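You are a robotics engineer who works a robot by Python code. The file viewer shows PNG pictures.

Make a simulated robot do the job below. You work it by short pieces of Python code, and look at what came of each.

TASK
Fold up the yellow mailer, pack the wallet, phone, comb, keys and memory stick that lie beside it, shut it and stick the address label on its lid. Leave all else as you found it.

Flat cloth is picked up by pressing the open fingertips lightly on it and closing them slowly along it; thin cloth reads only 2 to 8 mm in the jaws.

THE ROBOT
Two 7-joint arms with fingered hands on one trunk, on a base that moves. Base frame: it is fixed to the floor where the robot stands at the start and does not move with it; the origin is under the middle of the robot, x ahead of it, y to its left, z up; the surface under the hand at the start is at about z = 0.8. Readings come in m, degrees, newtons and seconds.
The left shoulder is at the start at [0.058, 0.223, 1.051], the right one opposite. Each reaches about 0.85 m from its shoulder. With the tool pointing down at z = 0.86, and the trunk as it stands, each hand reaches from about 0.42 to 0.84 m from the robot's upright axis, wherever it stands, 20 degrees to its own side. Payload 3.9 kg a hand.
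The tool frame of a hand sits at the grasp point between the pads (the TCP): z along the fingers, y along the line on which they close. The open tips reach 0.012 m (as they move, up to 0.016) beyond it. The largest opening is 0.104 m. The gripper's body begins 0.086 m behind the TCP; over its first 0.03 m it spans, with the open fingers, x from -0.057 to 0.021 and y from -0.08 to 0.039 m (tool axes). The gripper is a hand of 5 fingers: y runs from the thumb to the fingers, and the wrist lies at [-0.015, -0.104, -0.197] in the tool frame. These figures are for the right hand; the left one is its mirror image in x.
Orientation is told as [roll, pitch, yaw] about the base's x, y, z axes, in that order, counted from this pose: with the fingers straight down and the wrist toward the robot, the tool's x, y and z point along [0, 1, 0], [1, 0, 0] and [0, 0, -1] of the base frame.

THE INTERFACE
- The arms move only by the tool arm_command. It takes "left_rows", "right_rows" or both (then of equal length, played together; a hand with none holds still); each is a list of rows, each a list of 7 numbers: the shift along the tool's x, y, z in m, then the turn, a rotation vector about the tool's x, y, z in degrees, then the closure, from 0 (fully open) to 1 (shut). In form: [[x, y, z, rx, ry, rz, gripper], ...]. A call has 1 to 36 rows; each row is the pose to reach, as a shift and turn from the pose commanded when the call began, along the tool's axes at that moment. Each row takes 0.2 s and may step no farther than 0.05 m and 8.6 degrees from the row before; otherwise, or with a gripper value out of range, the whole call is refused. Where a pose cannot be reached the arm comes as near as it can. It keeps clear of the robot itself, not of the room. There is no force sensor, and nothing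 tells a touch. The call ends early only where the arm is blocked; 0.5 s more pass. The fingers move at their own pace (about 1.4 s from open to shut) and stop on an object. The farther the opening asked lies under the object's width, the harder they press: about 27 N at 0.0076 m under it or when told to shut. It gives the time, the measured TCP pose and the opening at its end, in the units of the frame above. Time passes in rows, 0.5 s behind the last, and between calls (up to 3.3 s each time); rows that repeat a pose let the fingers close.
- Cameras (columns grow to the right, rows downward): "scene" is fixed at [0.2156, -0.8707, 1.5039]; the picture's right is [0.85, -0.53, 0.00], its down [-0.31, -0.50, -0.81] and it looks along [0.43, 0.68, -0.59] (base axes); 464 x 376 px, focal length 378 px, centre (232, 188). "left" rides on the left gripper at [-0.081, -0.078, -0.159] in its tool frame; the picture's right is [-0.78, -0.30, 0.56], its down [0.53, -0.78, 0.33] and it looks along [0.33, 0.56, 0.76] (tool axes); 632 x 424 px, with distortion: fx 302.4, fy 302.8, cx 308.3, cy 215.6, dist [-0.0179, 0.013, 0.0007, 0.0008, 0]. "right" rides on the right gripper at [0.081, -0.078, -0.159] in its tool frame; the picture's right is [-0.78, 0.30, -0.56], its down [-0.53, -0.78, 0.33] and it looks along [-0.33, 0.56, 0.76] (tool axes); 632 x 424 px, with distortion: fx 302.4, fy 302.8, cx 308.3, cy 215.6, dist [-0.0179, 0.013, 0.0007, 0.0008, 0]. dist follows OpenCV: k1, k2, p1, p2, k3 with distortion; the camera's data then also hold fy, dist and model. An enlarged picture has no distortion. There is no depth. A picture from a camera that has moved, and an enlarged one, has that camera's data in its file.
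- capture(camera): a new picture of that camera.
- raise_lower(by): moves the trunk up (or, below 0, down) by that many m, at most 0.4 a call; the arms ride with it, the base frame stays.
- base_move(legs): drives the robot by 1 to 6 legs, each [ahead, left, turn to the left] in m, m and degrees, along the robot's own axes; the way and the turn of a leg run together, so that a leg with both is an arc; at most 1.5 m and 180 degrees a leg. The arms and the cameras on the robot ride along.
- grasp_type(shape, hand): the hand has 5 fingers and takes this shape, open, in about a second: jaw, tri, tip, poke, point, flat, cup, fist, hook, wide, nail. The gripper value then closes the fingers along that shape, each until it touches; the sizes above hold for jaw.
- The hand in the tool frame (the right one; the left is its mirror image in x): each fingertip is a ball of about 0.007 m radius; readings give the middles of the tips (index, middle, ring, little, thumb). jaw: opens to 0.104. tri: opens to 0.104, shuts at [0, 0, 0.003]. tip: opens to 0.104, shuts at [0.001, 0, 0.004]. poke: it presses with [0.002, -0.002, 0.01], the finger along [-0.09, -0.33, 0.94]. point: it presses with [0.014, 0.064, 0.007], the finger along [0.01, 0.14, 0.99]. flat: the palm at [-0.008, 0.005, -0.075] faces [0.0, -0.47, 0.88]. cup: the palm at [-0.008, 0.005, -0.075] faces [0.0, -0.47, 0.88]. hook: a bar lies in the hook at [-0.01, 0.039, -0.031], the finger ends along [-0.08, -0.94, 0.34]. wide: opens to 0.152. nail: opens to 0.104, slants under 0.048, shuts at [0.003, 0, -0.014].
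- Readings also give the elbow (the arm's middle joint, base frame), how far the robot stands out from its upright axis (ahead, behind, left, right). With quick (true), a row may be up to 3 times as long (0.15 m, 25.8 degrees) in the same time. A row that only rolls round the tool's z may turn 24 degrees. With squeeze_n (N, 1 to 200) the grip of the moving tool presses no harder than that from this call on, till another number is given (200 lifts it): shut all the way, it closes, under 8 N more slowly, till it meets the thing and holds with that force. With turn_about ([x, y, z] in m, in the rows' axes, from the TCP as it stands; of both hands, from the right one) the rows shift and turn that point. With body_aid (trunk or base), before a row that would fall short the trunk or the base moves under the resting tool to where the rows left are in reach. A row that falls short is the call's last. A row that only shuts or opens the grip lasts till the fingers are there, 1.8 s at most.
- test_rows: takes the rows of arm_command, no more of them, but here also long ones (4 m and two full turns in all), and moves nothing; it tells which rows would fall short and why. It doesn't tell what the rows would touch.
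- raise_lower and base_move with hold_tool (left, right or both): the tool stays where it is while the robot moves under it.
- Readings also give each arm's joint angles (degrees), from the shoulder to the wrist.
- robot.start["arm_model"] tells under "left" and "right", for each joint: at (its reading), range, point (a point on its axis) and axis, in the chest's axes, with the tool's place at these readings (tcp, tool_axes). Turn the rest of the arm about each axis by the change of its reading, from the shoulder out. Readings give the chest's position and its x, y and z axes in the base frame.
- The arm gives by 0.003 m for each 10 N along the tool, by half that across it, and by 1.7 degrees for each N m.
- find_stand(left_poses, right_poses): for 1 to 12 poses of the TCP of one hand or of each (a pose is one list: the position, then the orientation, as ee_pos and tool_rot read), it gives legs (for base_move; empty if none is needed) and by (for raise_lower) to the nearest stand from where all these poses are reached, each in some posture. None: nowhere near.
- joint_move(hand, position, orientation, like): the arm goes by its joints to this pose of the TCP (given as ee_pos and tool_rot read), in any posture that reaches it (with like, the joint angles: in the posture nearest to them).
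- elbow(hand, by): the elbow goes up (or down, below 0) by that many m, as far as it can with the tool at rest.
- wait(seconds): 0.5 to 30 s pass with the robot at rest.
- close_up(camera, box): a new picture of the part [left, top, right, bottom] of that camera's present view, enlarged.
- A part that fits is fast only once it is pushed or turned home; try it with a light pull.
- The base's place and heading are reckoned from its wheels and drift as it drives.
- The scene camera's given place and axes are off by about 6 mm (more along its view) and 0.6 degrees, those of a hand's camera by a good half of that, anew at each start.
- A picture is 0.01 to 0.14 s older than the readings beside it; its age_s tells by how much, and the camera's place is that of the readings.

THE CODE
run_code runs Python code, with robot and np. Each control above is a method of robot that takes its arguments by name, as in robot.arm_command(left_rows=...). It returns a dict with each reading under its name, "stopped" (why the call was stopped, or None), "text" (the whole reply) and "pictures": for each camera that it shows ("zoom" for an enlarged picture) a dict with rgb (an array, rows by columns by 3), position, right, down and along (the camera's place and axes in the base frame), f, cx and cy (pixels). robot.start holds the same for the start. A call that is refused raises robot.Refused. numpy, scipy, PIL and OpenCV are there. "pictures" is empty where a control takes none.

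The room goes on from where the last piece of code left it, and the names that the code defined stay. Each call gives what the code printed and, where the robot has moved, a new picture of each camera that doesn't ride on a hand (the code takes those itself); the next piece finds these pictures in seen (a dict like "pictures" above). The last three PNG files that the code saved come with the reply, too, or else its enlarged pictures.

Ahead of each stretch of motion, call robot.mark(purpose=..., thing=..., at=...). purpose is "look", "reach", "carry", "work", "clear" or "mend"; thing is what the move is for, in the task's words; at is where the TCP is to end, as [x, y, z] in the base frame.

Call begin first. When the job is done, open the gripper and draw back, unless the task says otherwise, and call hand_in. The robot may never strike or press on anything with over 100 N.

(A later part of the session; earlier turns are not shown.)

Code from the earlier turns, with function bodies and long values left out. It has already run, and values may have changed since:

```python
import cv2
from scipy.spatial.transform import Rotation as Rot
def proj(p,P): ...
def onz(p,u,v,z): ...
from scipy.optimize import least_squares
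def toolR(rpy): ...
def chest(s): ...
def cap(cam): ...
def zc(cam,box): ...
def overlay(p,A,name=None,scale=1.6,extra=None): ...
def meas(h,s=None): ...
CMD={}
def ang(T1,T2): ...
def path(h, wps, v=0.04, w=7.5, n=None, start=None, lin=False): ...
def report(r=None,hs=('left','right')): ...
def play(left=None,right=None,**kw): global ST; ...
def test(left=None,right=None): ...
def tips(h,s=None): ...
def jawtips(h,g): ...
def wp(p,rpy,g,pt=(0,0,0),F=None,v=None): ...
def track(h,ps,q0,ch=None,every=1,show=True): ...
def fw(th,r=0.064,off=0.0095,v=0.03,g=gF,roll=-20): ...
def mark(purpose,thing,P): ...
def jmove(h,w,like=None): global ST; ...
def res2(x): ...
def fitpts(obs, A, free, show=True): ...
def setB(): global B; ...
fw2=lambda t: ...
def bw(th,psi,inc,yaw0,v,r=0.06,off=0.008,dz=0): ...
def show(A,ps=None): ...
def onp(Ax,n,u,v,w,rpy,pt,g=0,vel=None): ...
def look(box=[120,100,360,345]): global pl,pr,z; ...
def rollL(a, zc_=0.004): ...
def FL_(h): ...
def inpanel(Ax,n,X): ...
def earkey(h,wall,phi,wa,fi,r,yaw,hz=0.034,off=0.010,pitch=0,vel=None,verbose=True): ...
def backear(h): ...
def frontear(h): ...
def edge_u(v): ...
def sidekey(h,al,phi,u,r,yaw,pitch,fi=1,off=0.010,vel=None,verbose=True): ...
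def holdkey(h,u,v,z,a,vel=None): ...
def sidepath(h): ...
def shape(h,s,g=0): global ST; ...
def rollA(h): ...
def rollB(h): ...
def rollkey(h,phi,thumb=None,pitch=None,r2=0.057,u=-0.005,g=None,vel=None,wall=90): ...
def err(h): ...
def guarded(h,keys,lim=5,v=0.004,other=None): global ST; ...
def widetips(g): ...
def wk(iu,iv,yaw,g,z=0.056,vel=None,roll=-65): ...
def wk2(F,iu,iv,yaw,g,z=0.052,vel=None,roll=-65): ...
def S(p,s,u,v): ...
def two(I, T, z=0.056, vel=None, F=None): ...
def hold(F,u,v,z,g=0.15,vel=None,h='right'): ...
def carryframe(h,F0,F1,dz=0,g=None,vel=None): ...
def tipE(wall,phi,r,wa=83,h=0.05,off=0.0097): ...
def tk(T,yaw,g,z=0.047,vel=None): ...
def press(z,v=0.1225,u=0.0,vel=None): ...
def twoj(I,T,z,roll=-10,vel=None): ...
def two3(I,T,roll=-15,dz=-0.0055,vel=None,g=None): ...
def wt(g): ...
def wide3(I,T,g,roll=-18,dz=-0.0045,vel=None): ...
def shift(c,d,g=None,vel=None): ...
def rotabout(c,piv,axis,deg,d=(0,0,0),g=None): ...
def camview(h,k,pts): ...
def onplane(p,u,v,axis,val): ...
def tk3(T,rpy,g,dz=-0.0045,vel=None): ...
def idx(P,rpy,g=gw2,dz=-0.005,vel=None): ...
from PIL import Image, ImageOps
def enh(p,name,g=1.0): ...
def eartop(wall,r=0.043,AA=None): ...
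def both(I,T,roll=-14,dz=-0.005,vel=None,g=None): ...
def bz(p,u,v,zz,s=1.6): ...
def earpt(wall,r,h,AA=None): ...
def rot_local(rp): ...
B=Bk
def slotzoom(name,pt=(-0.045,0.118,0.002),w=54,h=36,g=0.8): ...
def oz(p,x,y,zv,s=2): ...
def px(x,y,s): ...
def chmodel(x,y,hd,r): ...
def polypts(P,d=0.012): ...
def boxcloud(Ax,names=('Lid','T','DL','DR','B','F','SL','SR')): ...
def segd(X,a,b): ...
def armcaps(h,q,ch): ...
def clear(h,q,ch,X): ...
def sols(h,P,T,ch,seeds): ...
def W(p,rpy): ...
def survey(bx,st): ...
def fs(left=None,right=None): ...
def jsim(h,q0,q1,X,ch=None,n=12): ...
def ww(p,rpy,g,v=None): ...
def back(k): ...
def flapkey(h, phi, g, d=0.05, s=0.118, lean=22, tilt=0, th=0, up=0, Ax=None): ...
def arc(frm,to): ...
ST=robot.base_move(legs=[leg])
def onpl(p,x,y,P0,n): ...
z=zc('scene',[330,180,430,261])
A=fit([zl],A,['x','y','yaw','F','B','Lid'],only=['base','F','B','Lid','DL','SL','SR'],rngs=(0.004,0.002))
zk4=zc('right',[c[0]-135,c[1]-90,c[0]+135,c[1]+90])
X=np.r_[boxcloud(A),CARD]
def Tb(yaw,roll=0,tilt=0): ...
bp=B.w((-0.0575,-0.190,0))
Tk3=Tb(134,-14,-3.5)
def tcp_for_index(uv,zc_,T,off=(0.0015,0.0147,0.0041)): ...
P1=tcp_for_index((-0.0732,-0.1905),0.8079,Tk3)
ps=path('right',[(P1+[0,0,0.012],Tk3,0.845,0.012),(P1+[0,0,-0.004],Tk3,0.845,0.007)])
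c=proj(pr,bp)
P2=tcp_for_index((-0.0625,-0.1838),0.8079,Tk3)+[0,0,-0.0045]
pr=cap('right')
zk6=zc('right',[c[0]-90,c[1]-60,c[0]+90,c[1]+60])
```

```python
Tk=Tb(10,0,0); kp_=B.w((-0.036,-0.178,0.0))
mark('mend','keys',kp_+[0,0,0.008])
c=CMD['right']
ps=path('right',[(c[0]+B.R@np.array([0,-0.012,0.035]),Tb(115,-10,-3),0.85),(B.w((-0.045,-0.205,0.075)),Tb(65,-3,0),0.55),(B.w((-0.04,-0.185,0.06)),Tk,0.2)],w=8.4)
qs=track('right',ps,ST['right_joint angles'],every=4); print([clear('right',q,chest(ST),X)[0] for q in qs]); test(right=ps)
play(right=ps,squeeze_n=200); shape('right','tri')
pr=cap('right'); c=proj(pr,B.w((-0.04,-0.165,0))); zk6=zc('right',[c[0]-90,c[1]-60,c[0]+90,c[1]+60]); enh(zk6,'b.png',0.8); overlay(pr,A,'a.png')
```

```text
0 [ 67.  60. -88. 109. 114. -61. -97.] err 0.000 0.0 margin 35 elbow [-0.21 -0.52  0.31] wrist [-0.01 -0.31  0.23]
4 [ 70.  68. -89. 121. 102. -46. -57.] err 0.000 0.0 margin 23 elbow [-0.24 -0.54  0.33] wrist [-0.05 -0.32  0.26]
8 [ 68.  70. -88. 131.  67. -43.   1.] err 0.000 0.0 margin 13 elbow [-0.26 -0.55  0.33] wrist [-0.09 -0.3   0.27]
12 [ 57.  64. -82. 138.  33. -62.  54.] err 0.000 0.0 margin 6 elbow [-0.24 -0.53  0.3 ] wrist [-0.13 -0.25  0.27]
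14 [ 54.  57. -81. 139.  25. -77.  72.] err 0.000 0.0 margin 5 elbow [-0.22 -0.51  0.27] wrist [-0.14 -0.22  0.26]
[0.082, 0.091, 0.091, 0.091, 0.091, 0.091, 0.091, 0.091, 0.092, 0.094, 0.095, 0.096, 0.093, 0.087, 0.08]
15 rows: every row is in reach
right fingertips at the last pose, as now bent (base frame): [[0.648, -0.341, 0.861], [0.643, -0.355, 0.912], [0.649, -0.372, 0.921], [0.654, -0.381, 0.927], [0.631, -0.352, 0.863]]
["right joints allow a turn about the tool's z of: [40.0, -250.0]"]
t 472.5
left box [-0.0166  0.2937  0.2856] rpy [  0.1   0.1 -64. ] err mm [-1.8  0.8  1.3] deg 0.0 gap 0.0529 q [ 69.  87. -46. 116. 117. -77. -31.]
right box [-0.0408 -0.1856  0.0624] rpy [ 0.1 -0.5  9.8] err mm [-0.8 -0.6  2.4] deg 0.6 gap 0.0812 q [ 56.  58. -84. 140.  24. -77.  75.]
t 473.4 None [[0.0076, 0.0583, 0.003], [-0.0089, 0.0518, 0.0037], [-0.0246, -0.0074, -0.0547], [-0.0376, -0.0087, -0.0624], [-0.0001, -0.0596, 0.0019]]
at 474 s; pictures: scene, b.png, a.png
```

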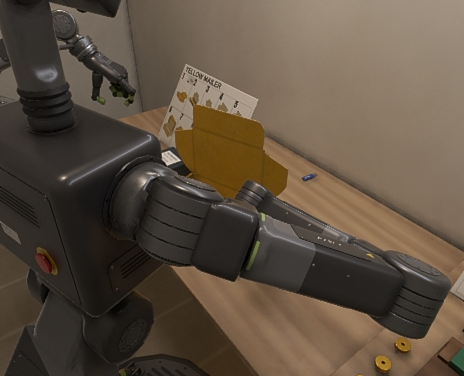

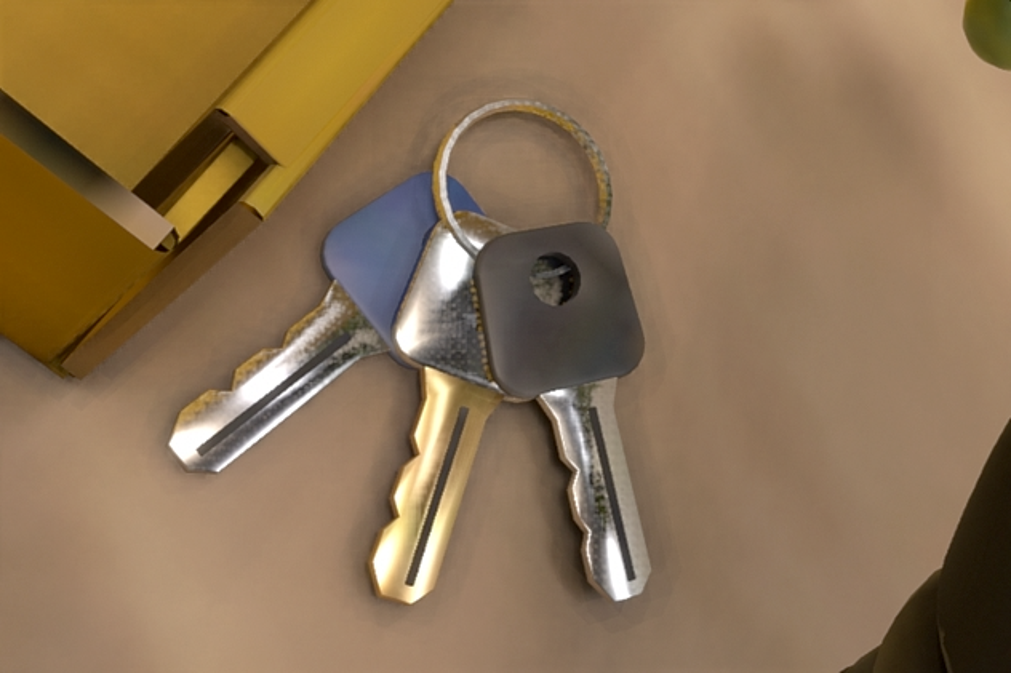

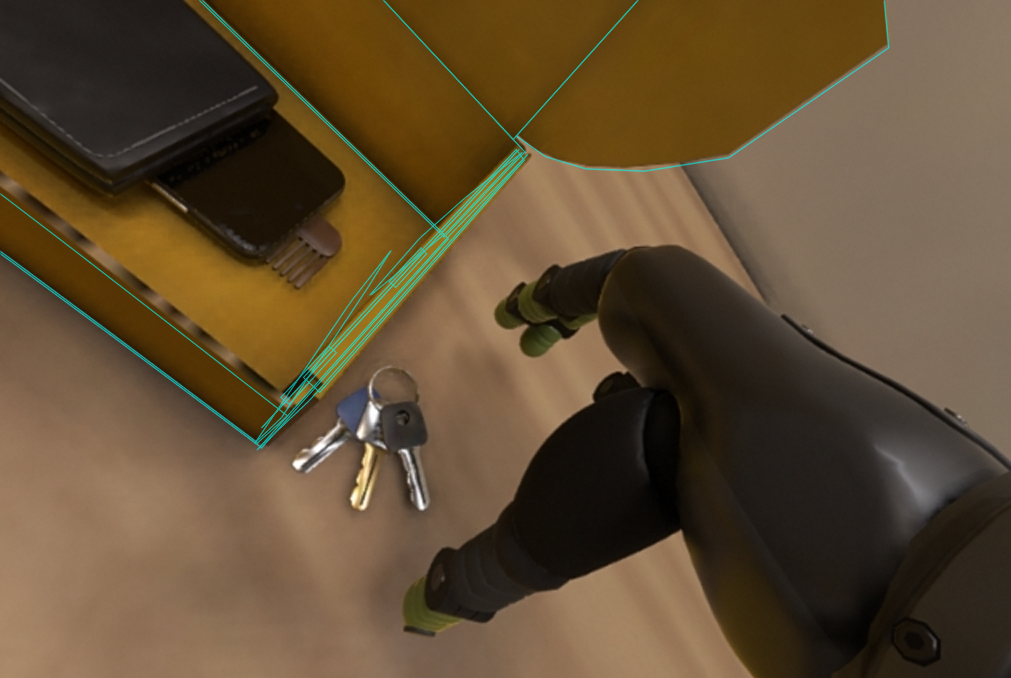

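```python
def ol(pts,h_): return np.array([B.b(onz(zk6,*px(x,y,1.6),0.8015+h_))[:2] for x,y in pts])
blk=ol([(476,262),(487,243),(507,234),(590,222),(612,235),(643,335),(640,362),(618,378),(650,575),(642,595),(620,602),(592,585),(572,490),(560,450),(540,397),(515,398),(494,380)],0.0075)
brs=ol([(500,398),(484,425),(435,590),(410,605),(378,595),(371,565),(425,368),(400,358),(393,340),(436,228),(465,212)],0.0045)
blu=ol([(325,240),(424,173),(450,178),(390,355),(222,470),(185,470),(168,442),(332,282)],0.003)
rg_=ol([(520,100),(433,180),(611,190),(457,125),(590,132)],0.0065)
Am=np.c_[2*rg_,np.ones(len(rg_))]; s_=np.linalg.lstsq(Am,(rg_**2).sum(1),rcond=None)[0]; rc=s_[:2]; rr=np.sqrt(s_[2]+rc@rc); print('ring',rc,rr)
print(np.round(blk,4)); print(np.round(brs[:5],4))
def draw(tcp,yaw,gap,name):
    sc_=6000; im=np.full((720,900,3),255,np.uint8); f=lambda p:(int(450+(-p[1]-0.17)*sc_),int(360-(p[0]+0.04)*sc_))
    for P_,col in ((blu,(80,80,255)),(brs,(200,160,0)),(blk,(0,0,0))): cv2.polylines(im,[np.array([f(p) for p in P_])],True,col,2)
    cv2.circle(im,f(rc),int(rr*sc_),(120,120,120),2); cv2.line(im,f((-0.08,-0.127)),f((0.08,-0.127)),(255,150,0),3)
    y_=np.array([np.cos(np.radians(yaw)),np.sin(np.radians(yaw))]); x_=np.array([-y_[1],y_[0]])
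    for g_,col in zip(gap,((0,160,0),(255,0,255))):
        for xx,sg in ((0.0075,1),(-0.009,1),(0,-1)): cv2.circle(im,f(np.array(tcp)+x_*xx+y_*sg*(g_/2+0.007)),int(0.007*sc_),col,2)
    Image.fromarray(im).save(name)
draw((-0.034,-0.173),12,(0.062,0.036),'a.png')
```

```text
ring [-0.024  -0.1542] 0.013038118114714543
[[-0.0372 -0.1545]
 [-0.0342 -0.1541]
 [-0.0313 -0.1555]
 [-0.0221 -0.1638]
 [-0.0214 -0.1675]
 [-0.03   -0.1791]
 [-0.0334 -0.1808]
 [-0.0372 -0.1794]
 [-0.0555 -0.1976]
 [-0.0582 -0.198 ]
 [-0.0607 -0.1959]
 [-0.0612 -0.1914]
 [-0.0531 -0.1824]
 [-0.05   -0.1781]
 [-0.0461 -0.1719]
 [-0.0483 -0.1692]
 [-0.0482 -0.1655]]
[[-0.0484 -0.1682]
 [-0.0525 -0.1685]
 [-0.0724 -0.1753]
 [-0.0756 -0.1737]
 [-0.0768 -0.1697]]
at 474 s; pictures: a.png
```

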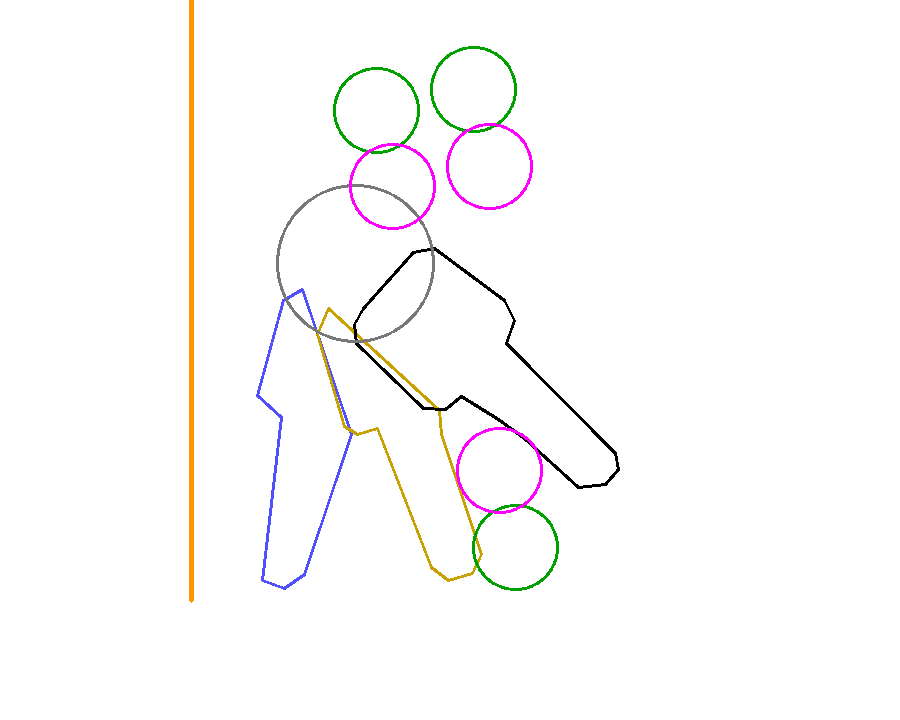

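```python
M3=np.array([onz(zk6,*px(x,y,1.6),0.8015+h_) for x,y,h_ in [(199,452,.003),(410,585,.005),(632,580,.0072),(555,279,.0085),(464,408,.005),(348,333,.003),(323,250,.003),(611,190,.0065),(433,180,.0065)]])
M3[:,:2]-=M3[:,:2].mean(0); M3[:,2]-=0.8015
obs=np.array([px(x,y,1.6) for x,y in [(249,368),(344,545),(511,636),(549,377),(443,437),(389,341),(393,291)]])
# tool pose at that picture from the camera pose
Rc=np.c_[zk4['right'],zk4['down'],zk4['along']]
def f(x): 
    Xw=Rot.from_rotvec(x[:3]).apply(M3[:7])+x[3:]; return (proj(zk4,Xw)-obs).ravel()
s_=least_squares(f,np.r_[0,0,np.radians(-8),0.94,-0.54,0.845]); print(np.round(s_.fun,1))
Pt=B.w((0.1708,-0.4791,0.0484)); Tt=toolR((0,-0.2,51.2))
Xw=Rot.from_rotvec(s_.x[:3]).apply(M3)+s_.x[3:]
print('rot',np.degrees(s_.x[:3])); print(np.round((Xw-Pt)@Tt,4))
for nm,P_ in (('black',blk),):
    Q=np.array([B.w((p[0],p[1],0)) for p in P_]); m0=np.array([onz(zk6,*px(x,y,1.6),0.8015+h_) for x,y,h_ in [(199,452,.003),(410,585,.005),(632,580,.0072),(555,279,.0085),(464,408,.005),(348,333,.003),(323,250,.003),(611,190,.0065),(433,180,.0065)]]).mean(0)
    Q[:,:2]-=m0[:2]; Q[:,2]=0.0075; print(np.round((Rot.from_rotvec(s_.x[:3]).apply(Q)+s_.x[3:]-Pt)@Tt,4)[12:])
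    q=B.w((rc[0],rc[1],0)); q[:2]-=m0[:2]; q[2]=0.006; print('ring',np.round((Rot.from_rotvec(s_.x[:3]).apply(q)+s_.x[3:]-Pt)@Tt,4))
```

```text
[-0.1  0.8 -0.2 -1.8  1.1  0.4 -1.   0.5 -0.3  0.1 -1.4  3.5  2.  -3.5]
rot [ -9.6903  -6.4528 -14.3628]
[[ 0.0374 -0.0251  0.0218]
 [ 0.0149 -0.0432  0.014 ]
 [-0.0128 -0.0464  0.0063]
 [-0.0061 -0.0067  0.0097]
 [ 0.0061 -0.0225  0.0142]
 [ 0.019  -0.012   0.0196]
 [ 0.0214 -0.0012  0.021 ]
 [-0.0173  0.0059  0.0108]
 [ 0.0082  0.0074  0.0157]]
[[-0.0057 -0.0342  0.0083]
 [-0.0047 -0.029   0.009 ]
 [-0.0027 -0.022   0.01  ]
 [ 0.0007 -0.0219  0.0106]
 [ 0.0032 -0.0194  0.0113]]
ring [-0.0048  0.006   0.0137]
at 474 s; pictures: none, as the robot has not moved
```

```python
yawk=31; y_=np.array([np.cos(np.radians(yawk)),np.sin(np.radians(yawk))])
tcpk=np.array([-0.0365,-0.1655]); draw(tcpk,yawk,(0.058,0.036),'a.png')
Tk=Tb(yawk,0,-1.0); Pk=B.w((tcpk[0],tcpk[1],0))
ps=path('right',[(Pk+B.R@np.array([-0.002,-0.012,0.04]),Tb(20,0,-1),0.3),(Pk+B.R@np.array([0,-0.003,0.022]),Tk,0.44),(Pk+[0,0,0.0135],Tk,0.44,0.008)],v=0.015)
print(len(ps)); test(right=ps)
```

```text
5
5 rows: every row is in reach
right fingertips at the last pose, as now bent (base frame): [[0.664, -0.275, 0.817], [0.676, -0.287, 0.816], [0.652, -0.348, 0.874], [0.661, -0.356, 0.88], [0.602, -0.376, 0.815]]
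at 474 s; pictures: scene, a.png
```

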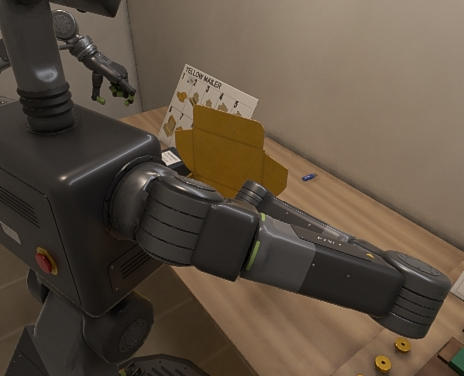

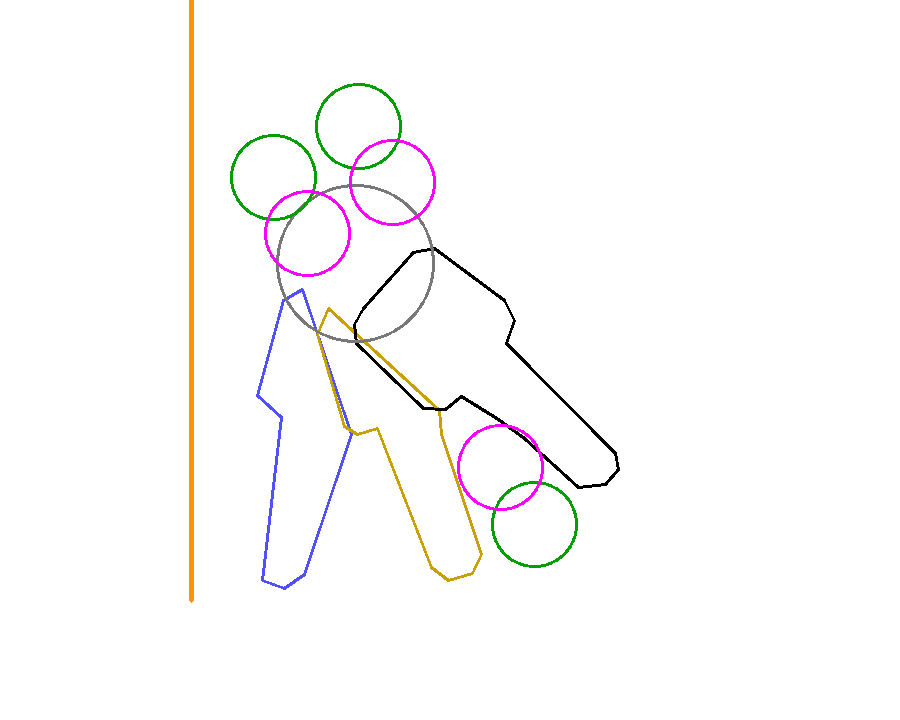

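```python
Tk=Tb(30,1.5,-1.0); print(B.R.T@Tk[:,2]); Pk=B.w((-0.0340,-0.1665,0))
ps=path('right',[(Pk+B.R@np.array([-0.002,-0.012,0.04]),Tb(20,0,-1),0.27),(Pk+B.R@np.array([0,-0.002,0.02]),Tk,0.39),(Pk+[0,0,0.0075],Tk,0.39,0.008)],v=0.015)
play(right=ps); print(np.round(B.b(tips('right')[[0,1,4]]),4))
pr=cap('right'); c=proj(pr,B.w((-0.036,-0.165,0))); zk7=zc('right',[c[0]-120,c[1]-80,c[0]+120,c[1]+80]); enh(zk7,'b.png',0.8)
```

```text
[ 0.002   0.0314 -0.9995]
["right joints allow a turn about the tool's z of: [70.0, -40.0]"]
t 475.0
left box [-0.0168  0.2934  0.2857] rpy [  0.2   0.1 -64. ] err mm [-2.1  0.5  1.4] deg 0.1 gap 0.0529 q [ 68.  87. -46. 116. 117. -77. -31.]
right box [-0.0353 -0.1661  0.0096] rpy [ 1.6 -1.  30.1] err mm [-1.3  0.4  2.1] deg 0.1 gap 0.0624 q [ 55.  58. -90. 130.  24. -53.  57.]
[[-0.0064 -0.1403  0.0066]
 [ 0.0029 -0.1537  0.0063]
 [-0.068  -0.185   0.0062]]
at 475 s; pictures: scene, b.png
```

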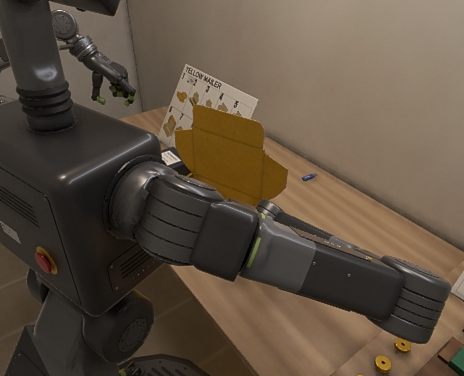

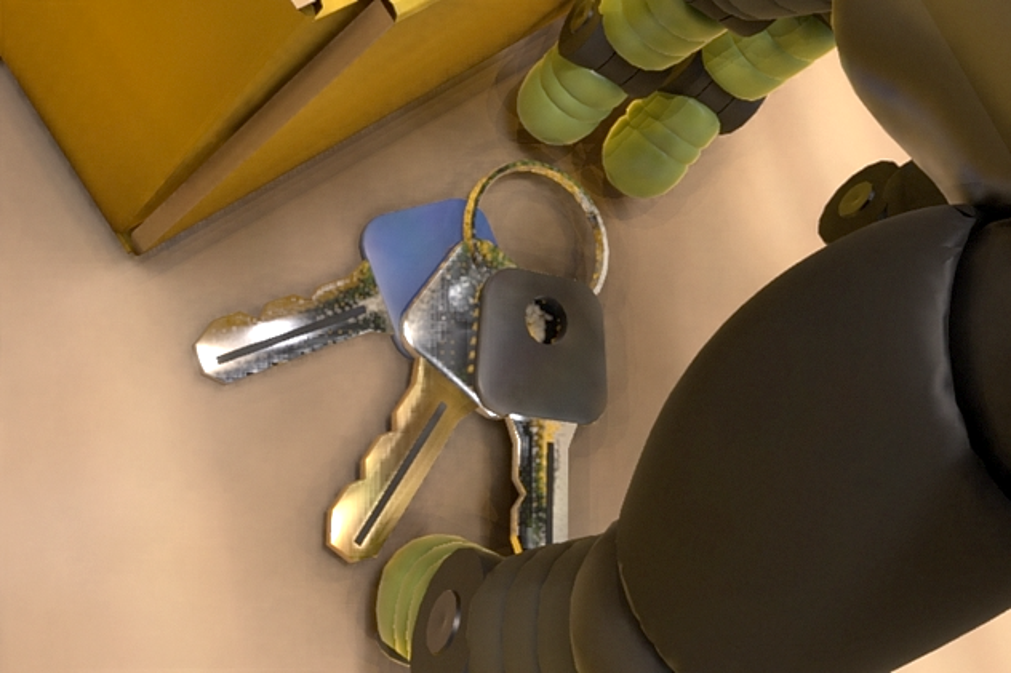

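```python
Pk2=Pk+B.R@np.array([0.001,0.001,0.006])
play(right=[(Pk2,Tk,0.46),(Pk2,Tk,0.54),(Pk2,Tk,1.0),(Pk2,Tk,1.0),(Pk2,Tk,1.0)],squeeze_n=12); print(np.round(B.b(tips('right')[[0,1,4]]),4),ST['right_fingertips'])
pr=cap('right'); zk7=zc('right',[c[0]-120,c[1]-80,c[0]+120,c[1]+80]); enh(zk7,'b.png',0.8)
```

```text
["right joints allow a turn about the tool's z of: [70.0, -40.0]"]
t 476.8
left box [-0.017   0.2936  0.2857] rpy [  0.2   0.1 -64. ] err mm [-2.2  0.7  1.4] deg 0.1 gap 0.0529 q [ 68.  87. -46. 116. 117. -77. -31.]
right box [-0.0337 -0.1647  0.0088] rpy [ 1.7 -1.3 30. ] err mm [-0.7  0.8  2.8] deg 0.4 gap 0.0381 q [ 55.  58. -90. 130.  24. -53.  57.]
[[-0.0127 -0.1432  0.0057]
 [-0.0058 -0.1587  0.006 ]
 [-0.0549 -0.1762  0.0057]] [[0.008, 0.0289, 0.004], [-0.0088, 0.0271, 0.0032], [-0.0254, -0.0058, -0.0612], [-0.0359, -0.0076, -0.0673], [0.0005, -0.0242, 0.0026]]
at 477 s; pictures: scene, b.png
```

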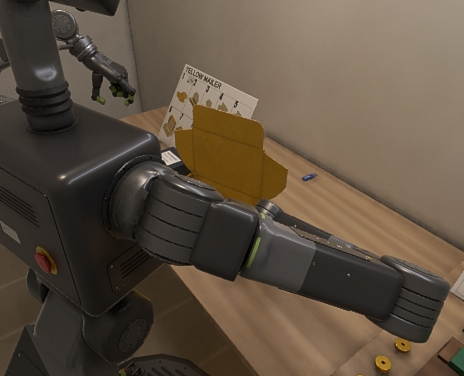

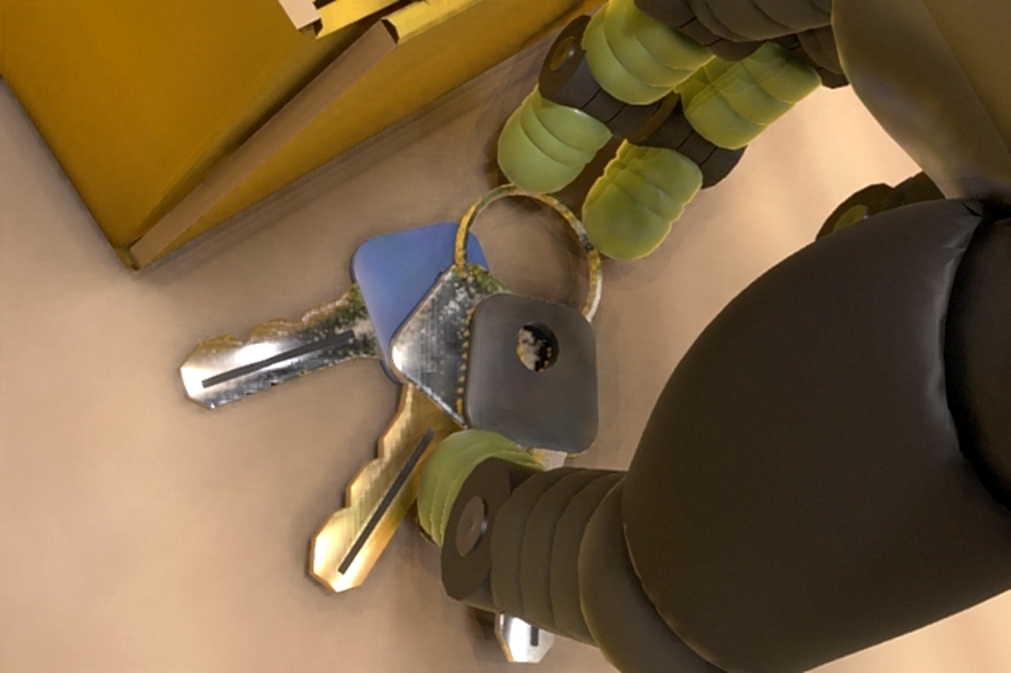

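```python
mark('carry','keys',B.w((0.014,0.035,0.043)))
play(right=[(Pk2+B.R@np.array([0,-d*0.3,d]),Tk,1.0) for d in (0.003,0.009,0.017)]); print(ST['right_fingertips'])
pr=cap('right'); zk8=zc('right',[c[0]-120,c[1]-80,c[0]+120,c[1]+80]); enh(zk8,'b.png',0.8)
```

```text
["right joints allow a turn about the tool's z of: [110.0, -230.0]"]
t 477.9
left box [-0.0169  0.2935  0.2857] rpy [  0.2   0.1 -64. ] err mm [-2.1  0.6  1.4] deg 0.1 gap 0.0529 q [ 68.  87. -46. 116. 117. -77. -31.]
right box [-0.0349 -0.1703  0.0241] rpy [ 1.5 -1.2 30.1] err mm [-1.9  0.3  1.1] deg 0.2 gap 0.0243 q [ 57.  60. -89. 132.  27. -54.  56.]
[[0.0093, 0.0206, 0.0039], [-0.0089, 0.0194, 0.0041], [-0.0252, -0.0072, -0.0566], [-0.0357, -0.0081, -0.0616], [0.0004, -0.017, 0.0028]]
at 479 s; pictures: scene, b.png
```

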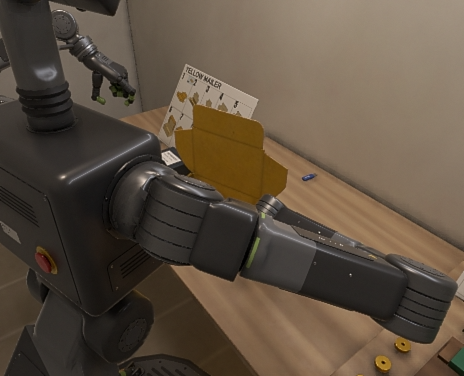

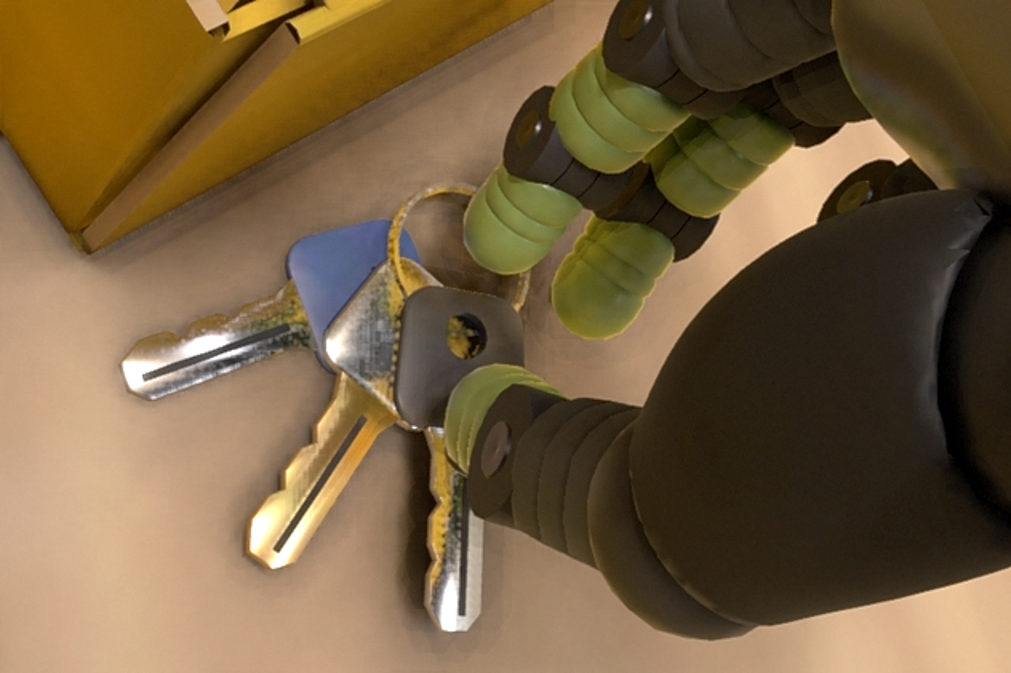

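```python
c_=proj(z,tips('left')[[0,4]].mean(0)); zsn=zc('scene',[0,0,464,376]); c_=proj(zsn,tips('left')[[0,4]].mean(0)+[0,0,0.01]); print(c_)
zn=zc('scene',[c_[0]-24,c_[1]-19,c_[0]+24,c_[1]+20]); enh(zn,'a.png',0.6); print(proj(zn,tips('left')[[0,4]])*1.6, 0.007*zn['f']/np.linalg.norm(tips('left')[0]-zn['position'])*1.6)
zn2=zc('left',[240,170,390,400]); enh(zn2,'b.png',0.7)
print(ST['right_finger_gap'])
```

```text
[113.2564  98.4229]
[[572.9483 367.7731]
 [199.2946 340.6568]] 37.96134171714679
0.0243
at 479 s; pictures: a.png, b.png
```

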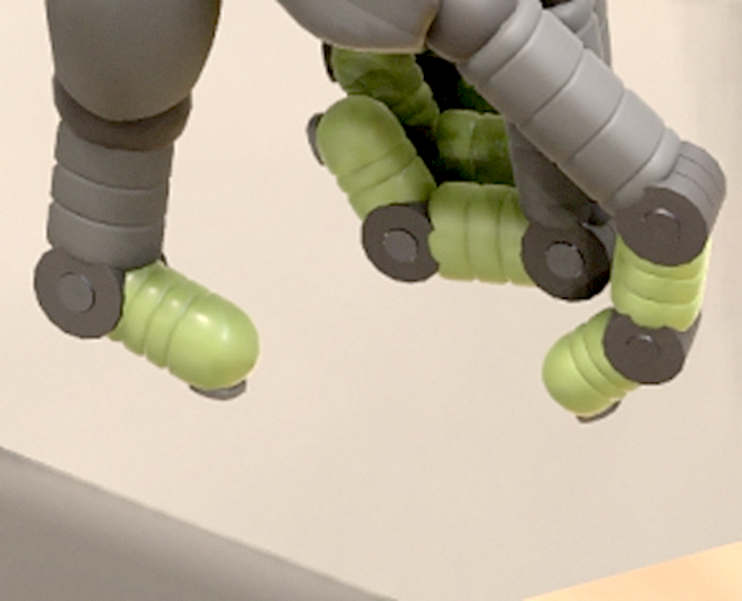

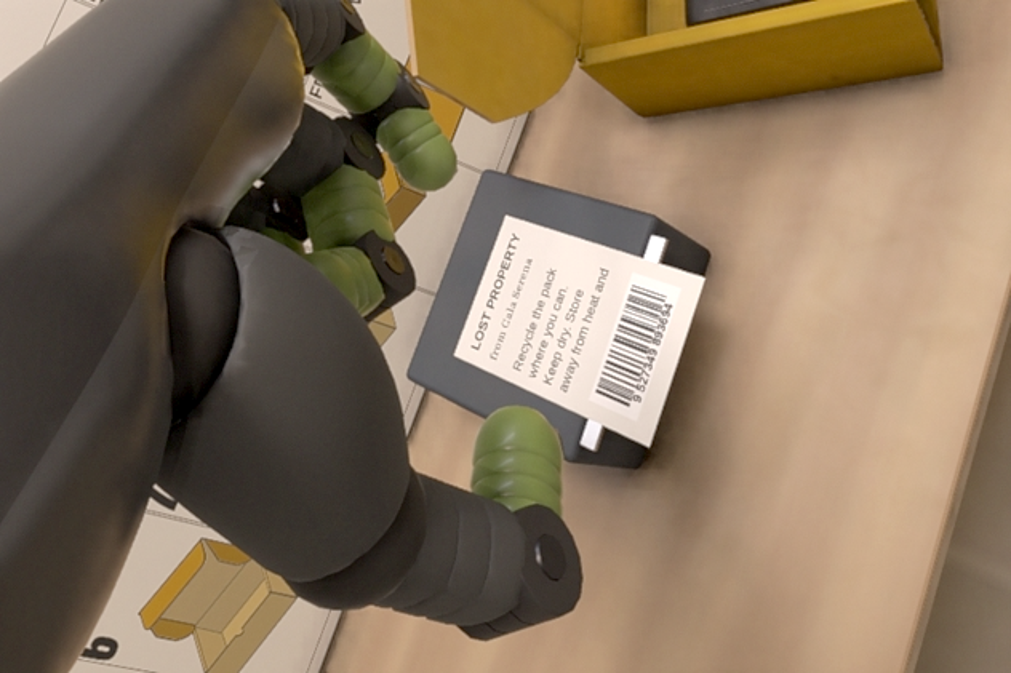

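```python
pr=cap('right'); c=proj(pr,B.w((-0.036,-0.165,0))); zk8=zc('right',[c[0]-120,c[1]-80,c[0]+120,c[1]+80]); enh(zk8,'b.png',0.8)
zk8b=zk8
Dv=B.R@np.array([0.012,-0.055,0])
mark('mend','keys',Pk+Dv+[0,0,0.007])
c0=CMD['right']; Pl=Pk+B.R@np.array([-0.0005,-0.0005,0])
play(right=[(c0[0],Tk,0.55),(Pl+B.R@np.array([0,-0.002,0.02]),Tk,0.38),(Pl+[0,0,0.013],Tk,0.38),(Pl+[0,0,0.007],Tk,0.38)],squeeze_n=200)
print(np.round(B.b(tips('right')[[0,1,4]]),4))
pr=cap('right'); c=proj(pr,B.w((-0.036,-0.165,0))); zk7=zc('right',[c[0]-120,c[1]-80,c[0]+120,c[1]+80]); enh(zk7,'a.png',0.8)
```

```text
["right joints allow a turn about the tool's z of: [70.0, -40.0]"]
t 480.7
left box [-0.0169  0.2935  0.2857] rpy [  0.2   0.1 -64. ] err mm [-2.1  0.6  1.4] deg 0.1 gap 0.0529 q [ 68.  87. -46. 116. 117. -77. -31.]
right box [-0.0365 -0.1654  0.0087] rpy [ 1.5 -1.1 30.1] err mm [-2.   1.6  1.7] deg 0.1 gap 0.0638 q [ 55.  58. -90. 130.  24. -53.  56.]
[[-0.0073 -0.1375  0.0056]
 [ 0.0018 -0.1533  0.0044]
 [-0.0713 -0.1855  0.0045]]
at 481 s; pictures: scene, b.png, a.png
```

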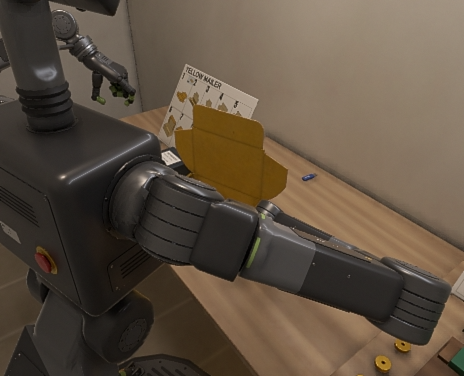

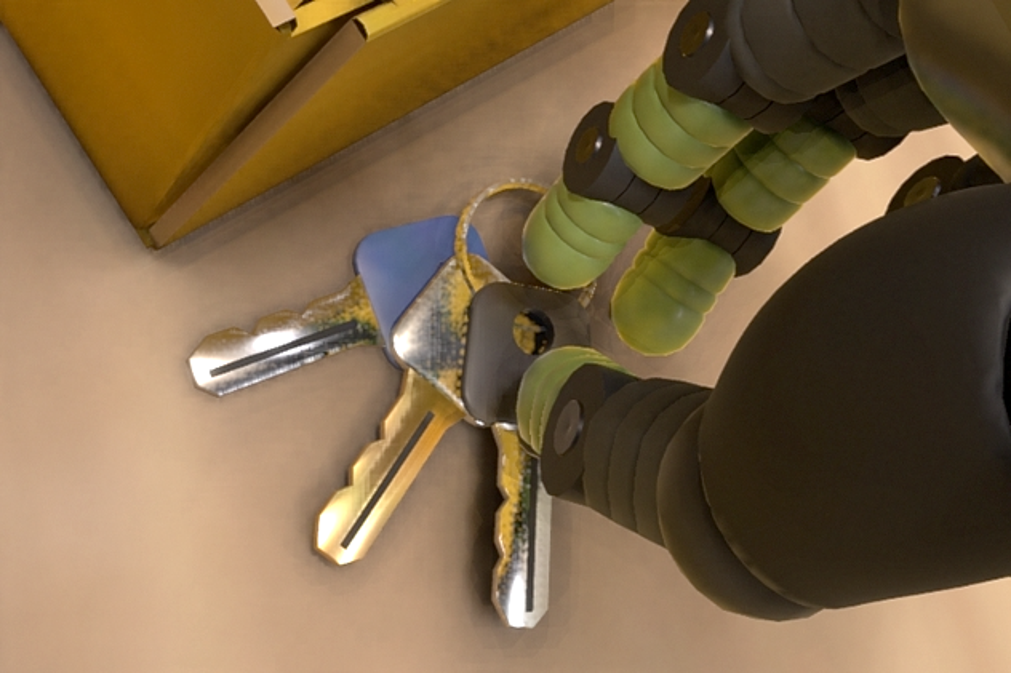

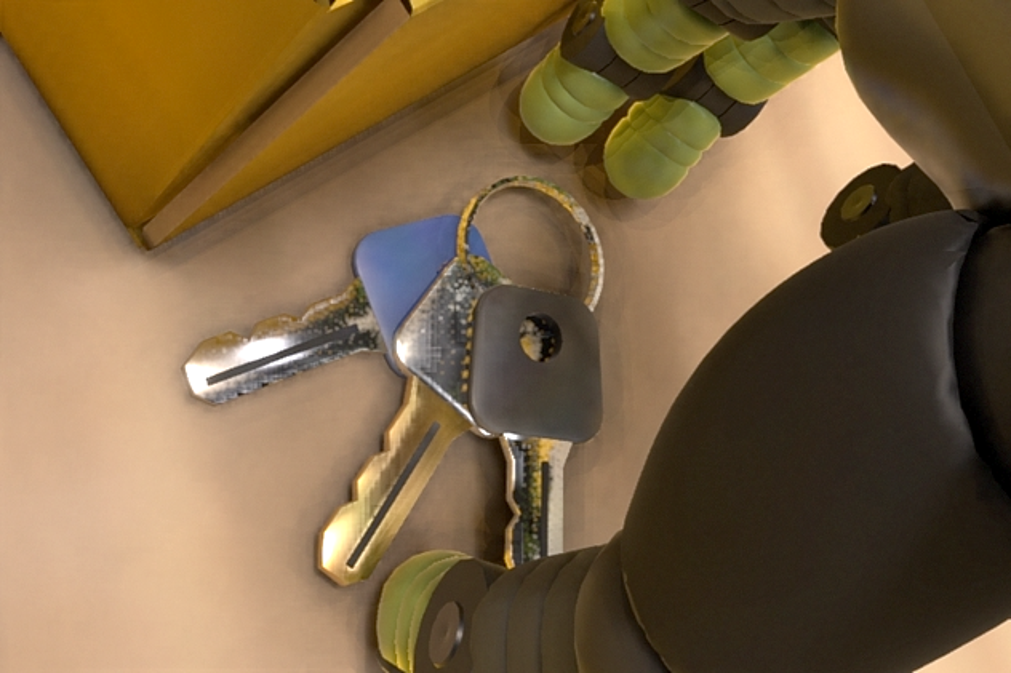

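```python
P0=Pl+B.R@np.array([0.0005,0.0005,0.0065]); Tk4=Tb(8,1.5,-1.0); gk=0.675
ps=[(P0,Tk,0.5),(P0,Tk,0.6),(P0,Tk,gk),(P0,Tk,gk)]+path('right',[(P0+Dv,Tk4,gk)],v=0.01,start=(P0,Tk,gk))
play(right=ps,squeeze_n=200); print(np.round(B.b(tips('right')[[0,1,4]]),4),ST['right_fingertips'])
pr=cap('right'); c=proj(pr,meas('right')[0]); zk7=zc('right',[c[0]-120,c[1]-80,c[0]+120,c[1]+80]); enh(zk7,'a.png',0.8)
```

```text
["right joints allow a turn about the tool's z of: [60.0, -50.0]"]
t 483.8
left box [-0.0171  0.294   0.2856] rpy [  0.2   0.  -64. ] err mm [-2.4  1.   1.3] deg 0.1 gap 0.0529 q [ 68.  87. -47. 116. 117. -76. -31.]
right box [-0.0208 -0.2202  0.0113] rpy [ 1.8 -1.1  8.3] err mm [1.2 1.3 4.8] deg 0.4 gap 0.0309 q [ 50.  62. -85. 131.  18. -63.  75.]
[[ 0.0035 -0.2077  0.0079]
 [ 0.0015 -0.2262  0.0066]
 [-0.0428 -0.2218  0.0086]] [[0.0087, 0.0258, 0.0042], [-0.0093, 0.0211, 0.0048], [-0.0247, -0.0059, -0.0609], [-0.036, -0.0069, -0.0663], [0.0015, -0.0221, 0.0023]]
at 484 s; pictures: scene, a.png
```

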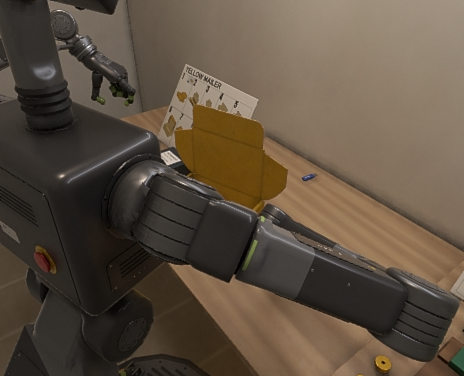

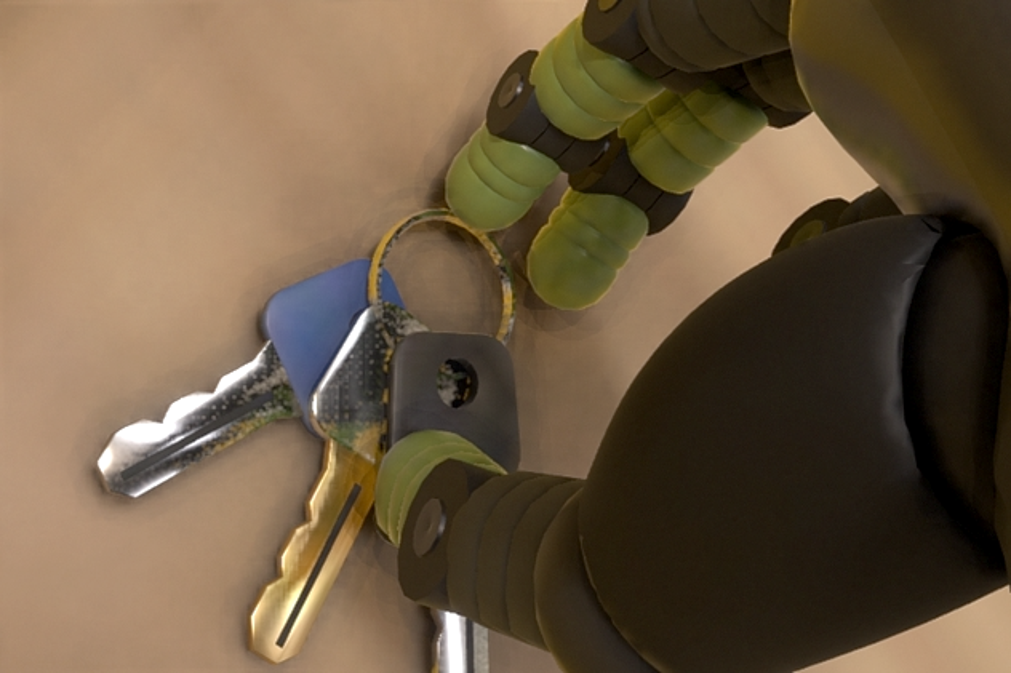

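```python
c0=CMD['right']; Tn=Tb(75,0,0)
ps=path('right',[(c0[0]+[0,0,0.012],c0[1],0.5),(B.w((-0.025,-0.22,0.045)),Tb(35,0,0),0.25),(B.w((-0.03,-0.222,0.055)),Tn,0.0)],w=8.4)
play(right=ps); shape('right','nail')
pr=cap('right'); c=proj(pr,B.w((-0.025,-0.215,0))); zk6=zc('right',[c[0]-90,c[1]-60,c[0]+90,c[1]+60]); enh(zk6,'b.png',0.8); overlay(pr,A,'a.png')
```

```text
["right joints allow a turn about the tool's z of: [160.0, -180.0]"]
t 486.3
left box [-0.0166  0.2932  0.2857] rpy [  0.1   0.1 -64. ] err mm [-1.8  0.3  1.4] deg 0.0 gap 0.0529 q [ 68.  87. -46. 116. 117. -77. -31.]
right box [-0.0316 -0.2185  0.0575] rpy [-0.1  0.  75.1] err mm [-1.6  3.5  2.5] deg 0.1 gap 0.103 q [ 74.  68. -94. 120.  94. -42. -34.]
t 487.2 None [[0.0002, 0.0586, 0.0019], [-0.0098, -0.0041, -0.0456], [-0.0249, -0.0066, -0.0553], [-0.036, -0.0077, -0.062], [0.0004, -0.0592, 0.002]]
at 487 s; pictures: scene, b.png, a.png
```

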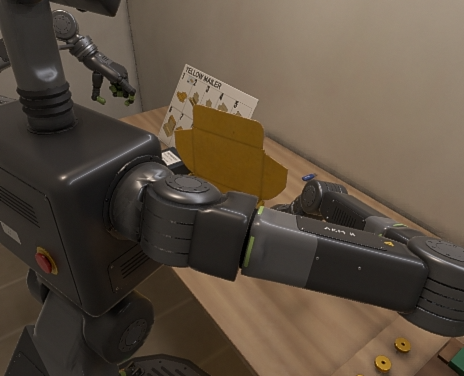

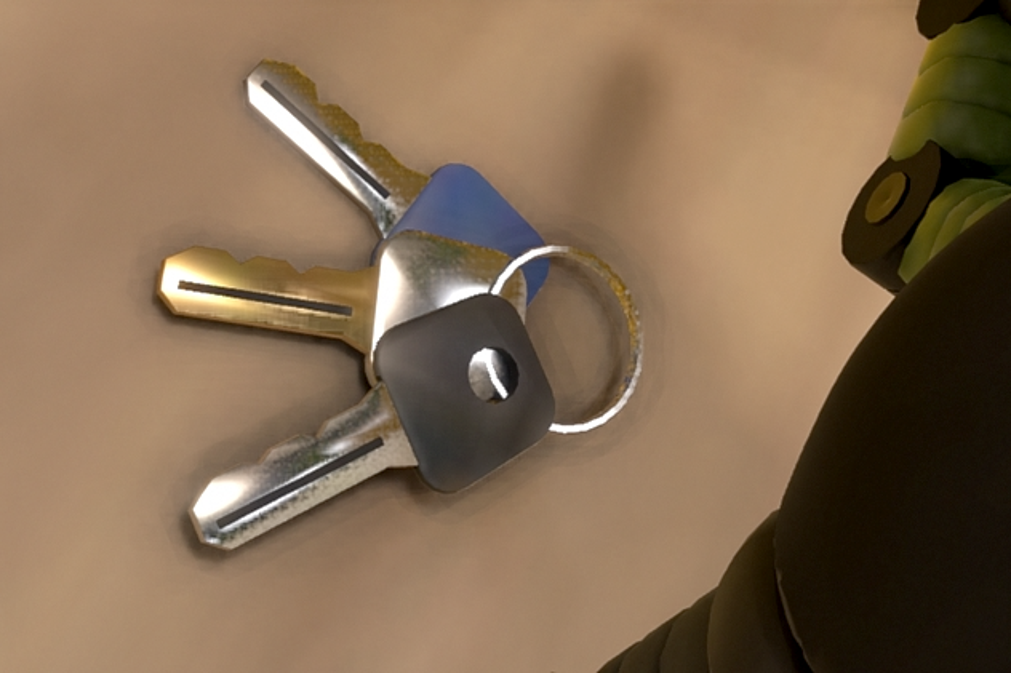

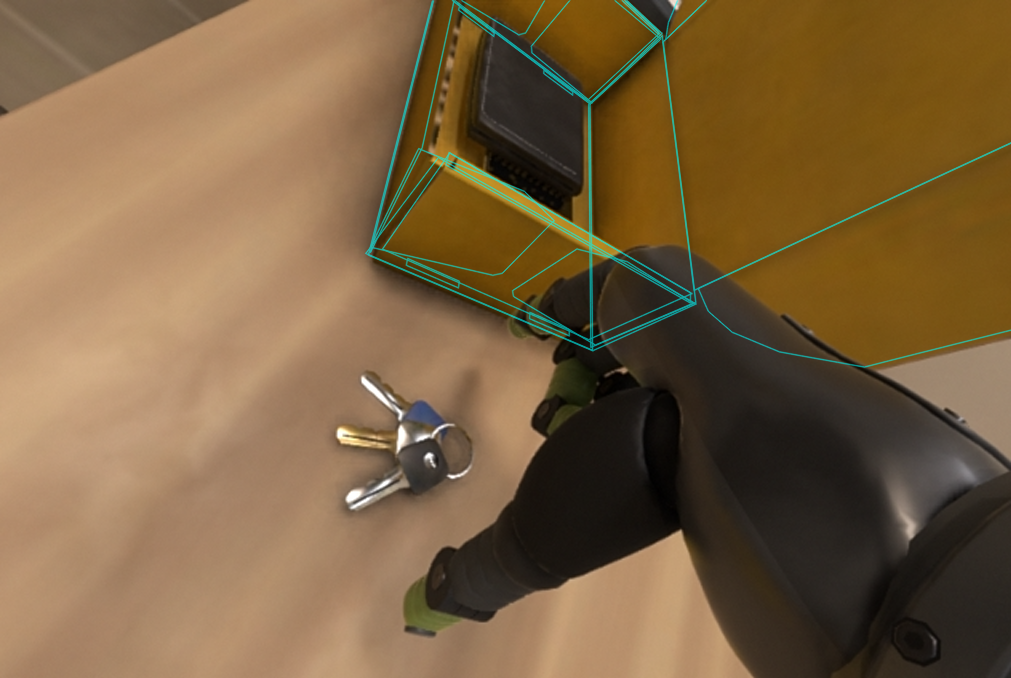

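```python
blk=ol([(378,340),(480,293),(505,300),(554,405),(550,430),(452,491),(428,483),(415,466),(385,468),(228,549),(200,540),(190,510),(212,481),(350,412),(385,383)],0.0075)
brs=ol([(378,265),(200,247),(160,275),(175,314),(340,335),(370,355),(378,340),(480,293),(520,270),(410,231),(385,240)],0.0045)
blu=ol([(455,164),(478,172),(549,255),(520,270),(385,238),(368,208),(248,100),(247,76),(265,60),(297,66),(400,165),(428,177),(440,166)],0.003)
rg_=ol([(555,246),(641,340),(570,432),(497,285),(615,278),(622,405)],0.0065)
Am=np.c_[2*rg_,np.ones(len(rg_))]; s_=np.linalg.lstsq(Am,(rg_**2).sum(1),rcond=None)[0]; rc=s_[:2]; rr=np.sqrt(s_[2]+rc@rc); print('ring',rc,rr)
nb=blu[11]; nk=blk[7]; print(nb,nk,np.linalg.norm(nb-nk),np.degrees(np.arctan2(*(nb-nk)[::-1])))
def draw(tcp,yaw,gap,name,xs=((0.0,1),(0,-1))):
    sc_=6000; im=np.full((720,900,3),255,np.uint8); f=lambda p:(int(450+(-p[1]+tcp[1])*sc_),int(360-(p[0]-tcp[0])*sc_))
    for P_,col in ((blu,(80,80,255)),(brs,(200,160,0)),(blk,(0,0,0))): cv2.polylines(im,[np.array([f(p) for p in P_])],True,col,2)
    cv2.circle(im,f(rc),int(rr*sc_),(120,120,120),2); cv2.line(im,f((-0.08,-0.127)),f((0.08,-0.127)),(255,150,0),3)
    y_=np.array([np.cos(np.radians(yaw)),np.sin(np.radians(yaw))]); x_=np.array([-y_[1],y_[0]])
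    for g_,col in zip(gap,((0,160,0),(255,0,255))):
        for xx,sg in xs: cv2.circle(im,f(np.array(tcp)+x_*xx+y_*sg*(g_/2+0.007)),int(0.007*sc_),col,2)
    Image.fromarray(im).save(name)
draw((nb+nk)/2+[-0.002,0],np.degrees(np.arctan2(*(nb-nk)[::-1])),(0.054,0.044),'a.png')
```

```text
ring [-0.0189 -0.2142] 0.01242170197429958
[-0.0411 -0.196 ] [-0.0383 -0.2348] 0.03892458482043149 94.17040948275664
at 487 s; pictures: a.png
```

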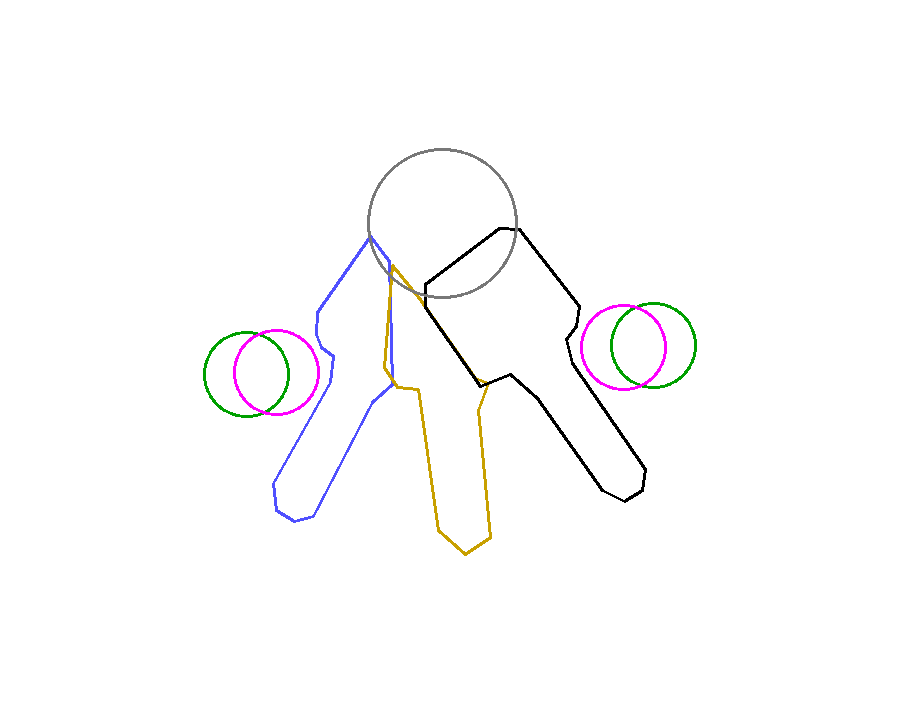

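```python
Tn=Tb(94,0,0); Pn=B.w((-0.040,-0.2168,0))
mark('mend','keys',Pn+[0,0,-0.008])
play(right=path('right',[(Pn+[0,0,0.03],Tn,0.42),(Pn+[0,0,0.002],Tn,0.485,0.01)],v=0.02)); print(np.round(B.b(tips('right')[[0,4]]),4),ST['right_fingertips'])
pr=cap('right'); c=proj(pr,Pn); zk7=zc('right',[c[0]-120,c[1]-80,c[0]+120,c[1]+80])
land=tips('right')[[0,4]].copy(); land[:,2]=0.8085; overlay(zk7,A,'b.png',extra=np.r_[land,tips('right')[[0,4]]])
```

```text
["right joints allow a turn about the tool's z of: [140.0, -170.0]"]
t 488.9
left box [-0.0166  0.2933  0.2856] rpy [  0.1   0.1 -64. ] err mm [-1.8  0.4  1.3] deg 0.0 gap 0.0529 q [ 68.  87. -46. 116. 117. -77. -31.]
right box [-0.0408 -0.2151  0.0031] rpy [-0.2 -0.1 94.1] err mm [-0.8  1.7  1.1] deg 0.2 gap 0.0545 q [ 68.  61. -96. 110. 104. -46. -62.]
[[-0.0436 -0.1887  0.0123]
 [-0.0402 -0.2424  0.0121]] [[0.0009, 0.0265, -0.0092], [-0.0097, -0.0041, -0.0503], [-0.0247, -0.0068, -0.0584], [-0.0367, -0.0076, -0.0643], [0.0013, -0.0273, -0.0091]]
at 489 s; pictures: scene, b.png
```

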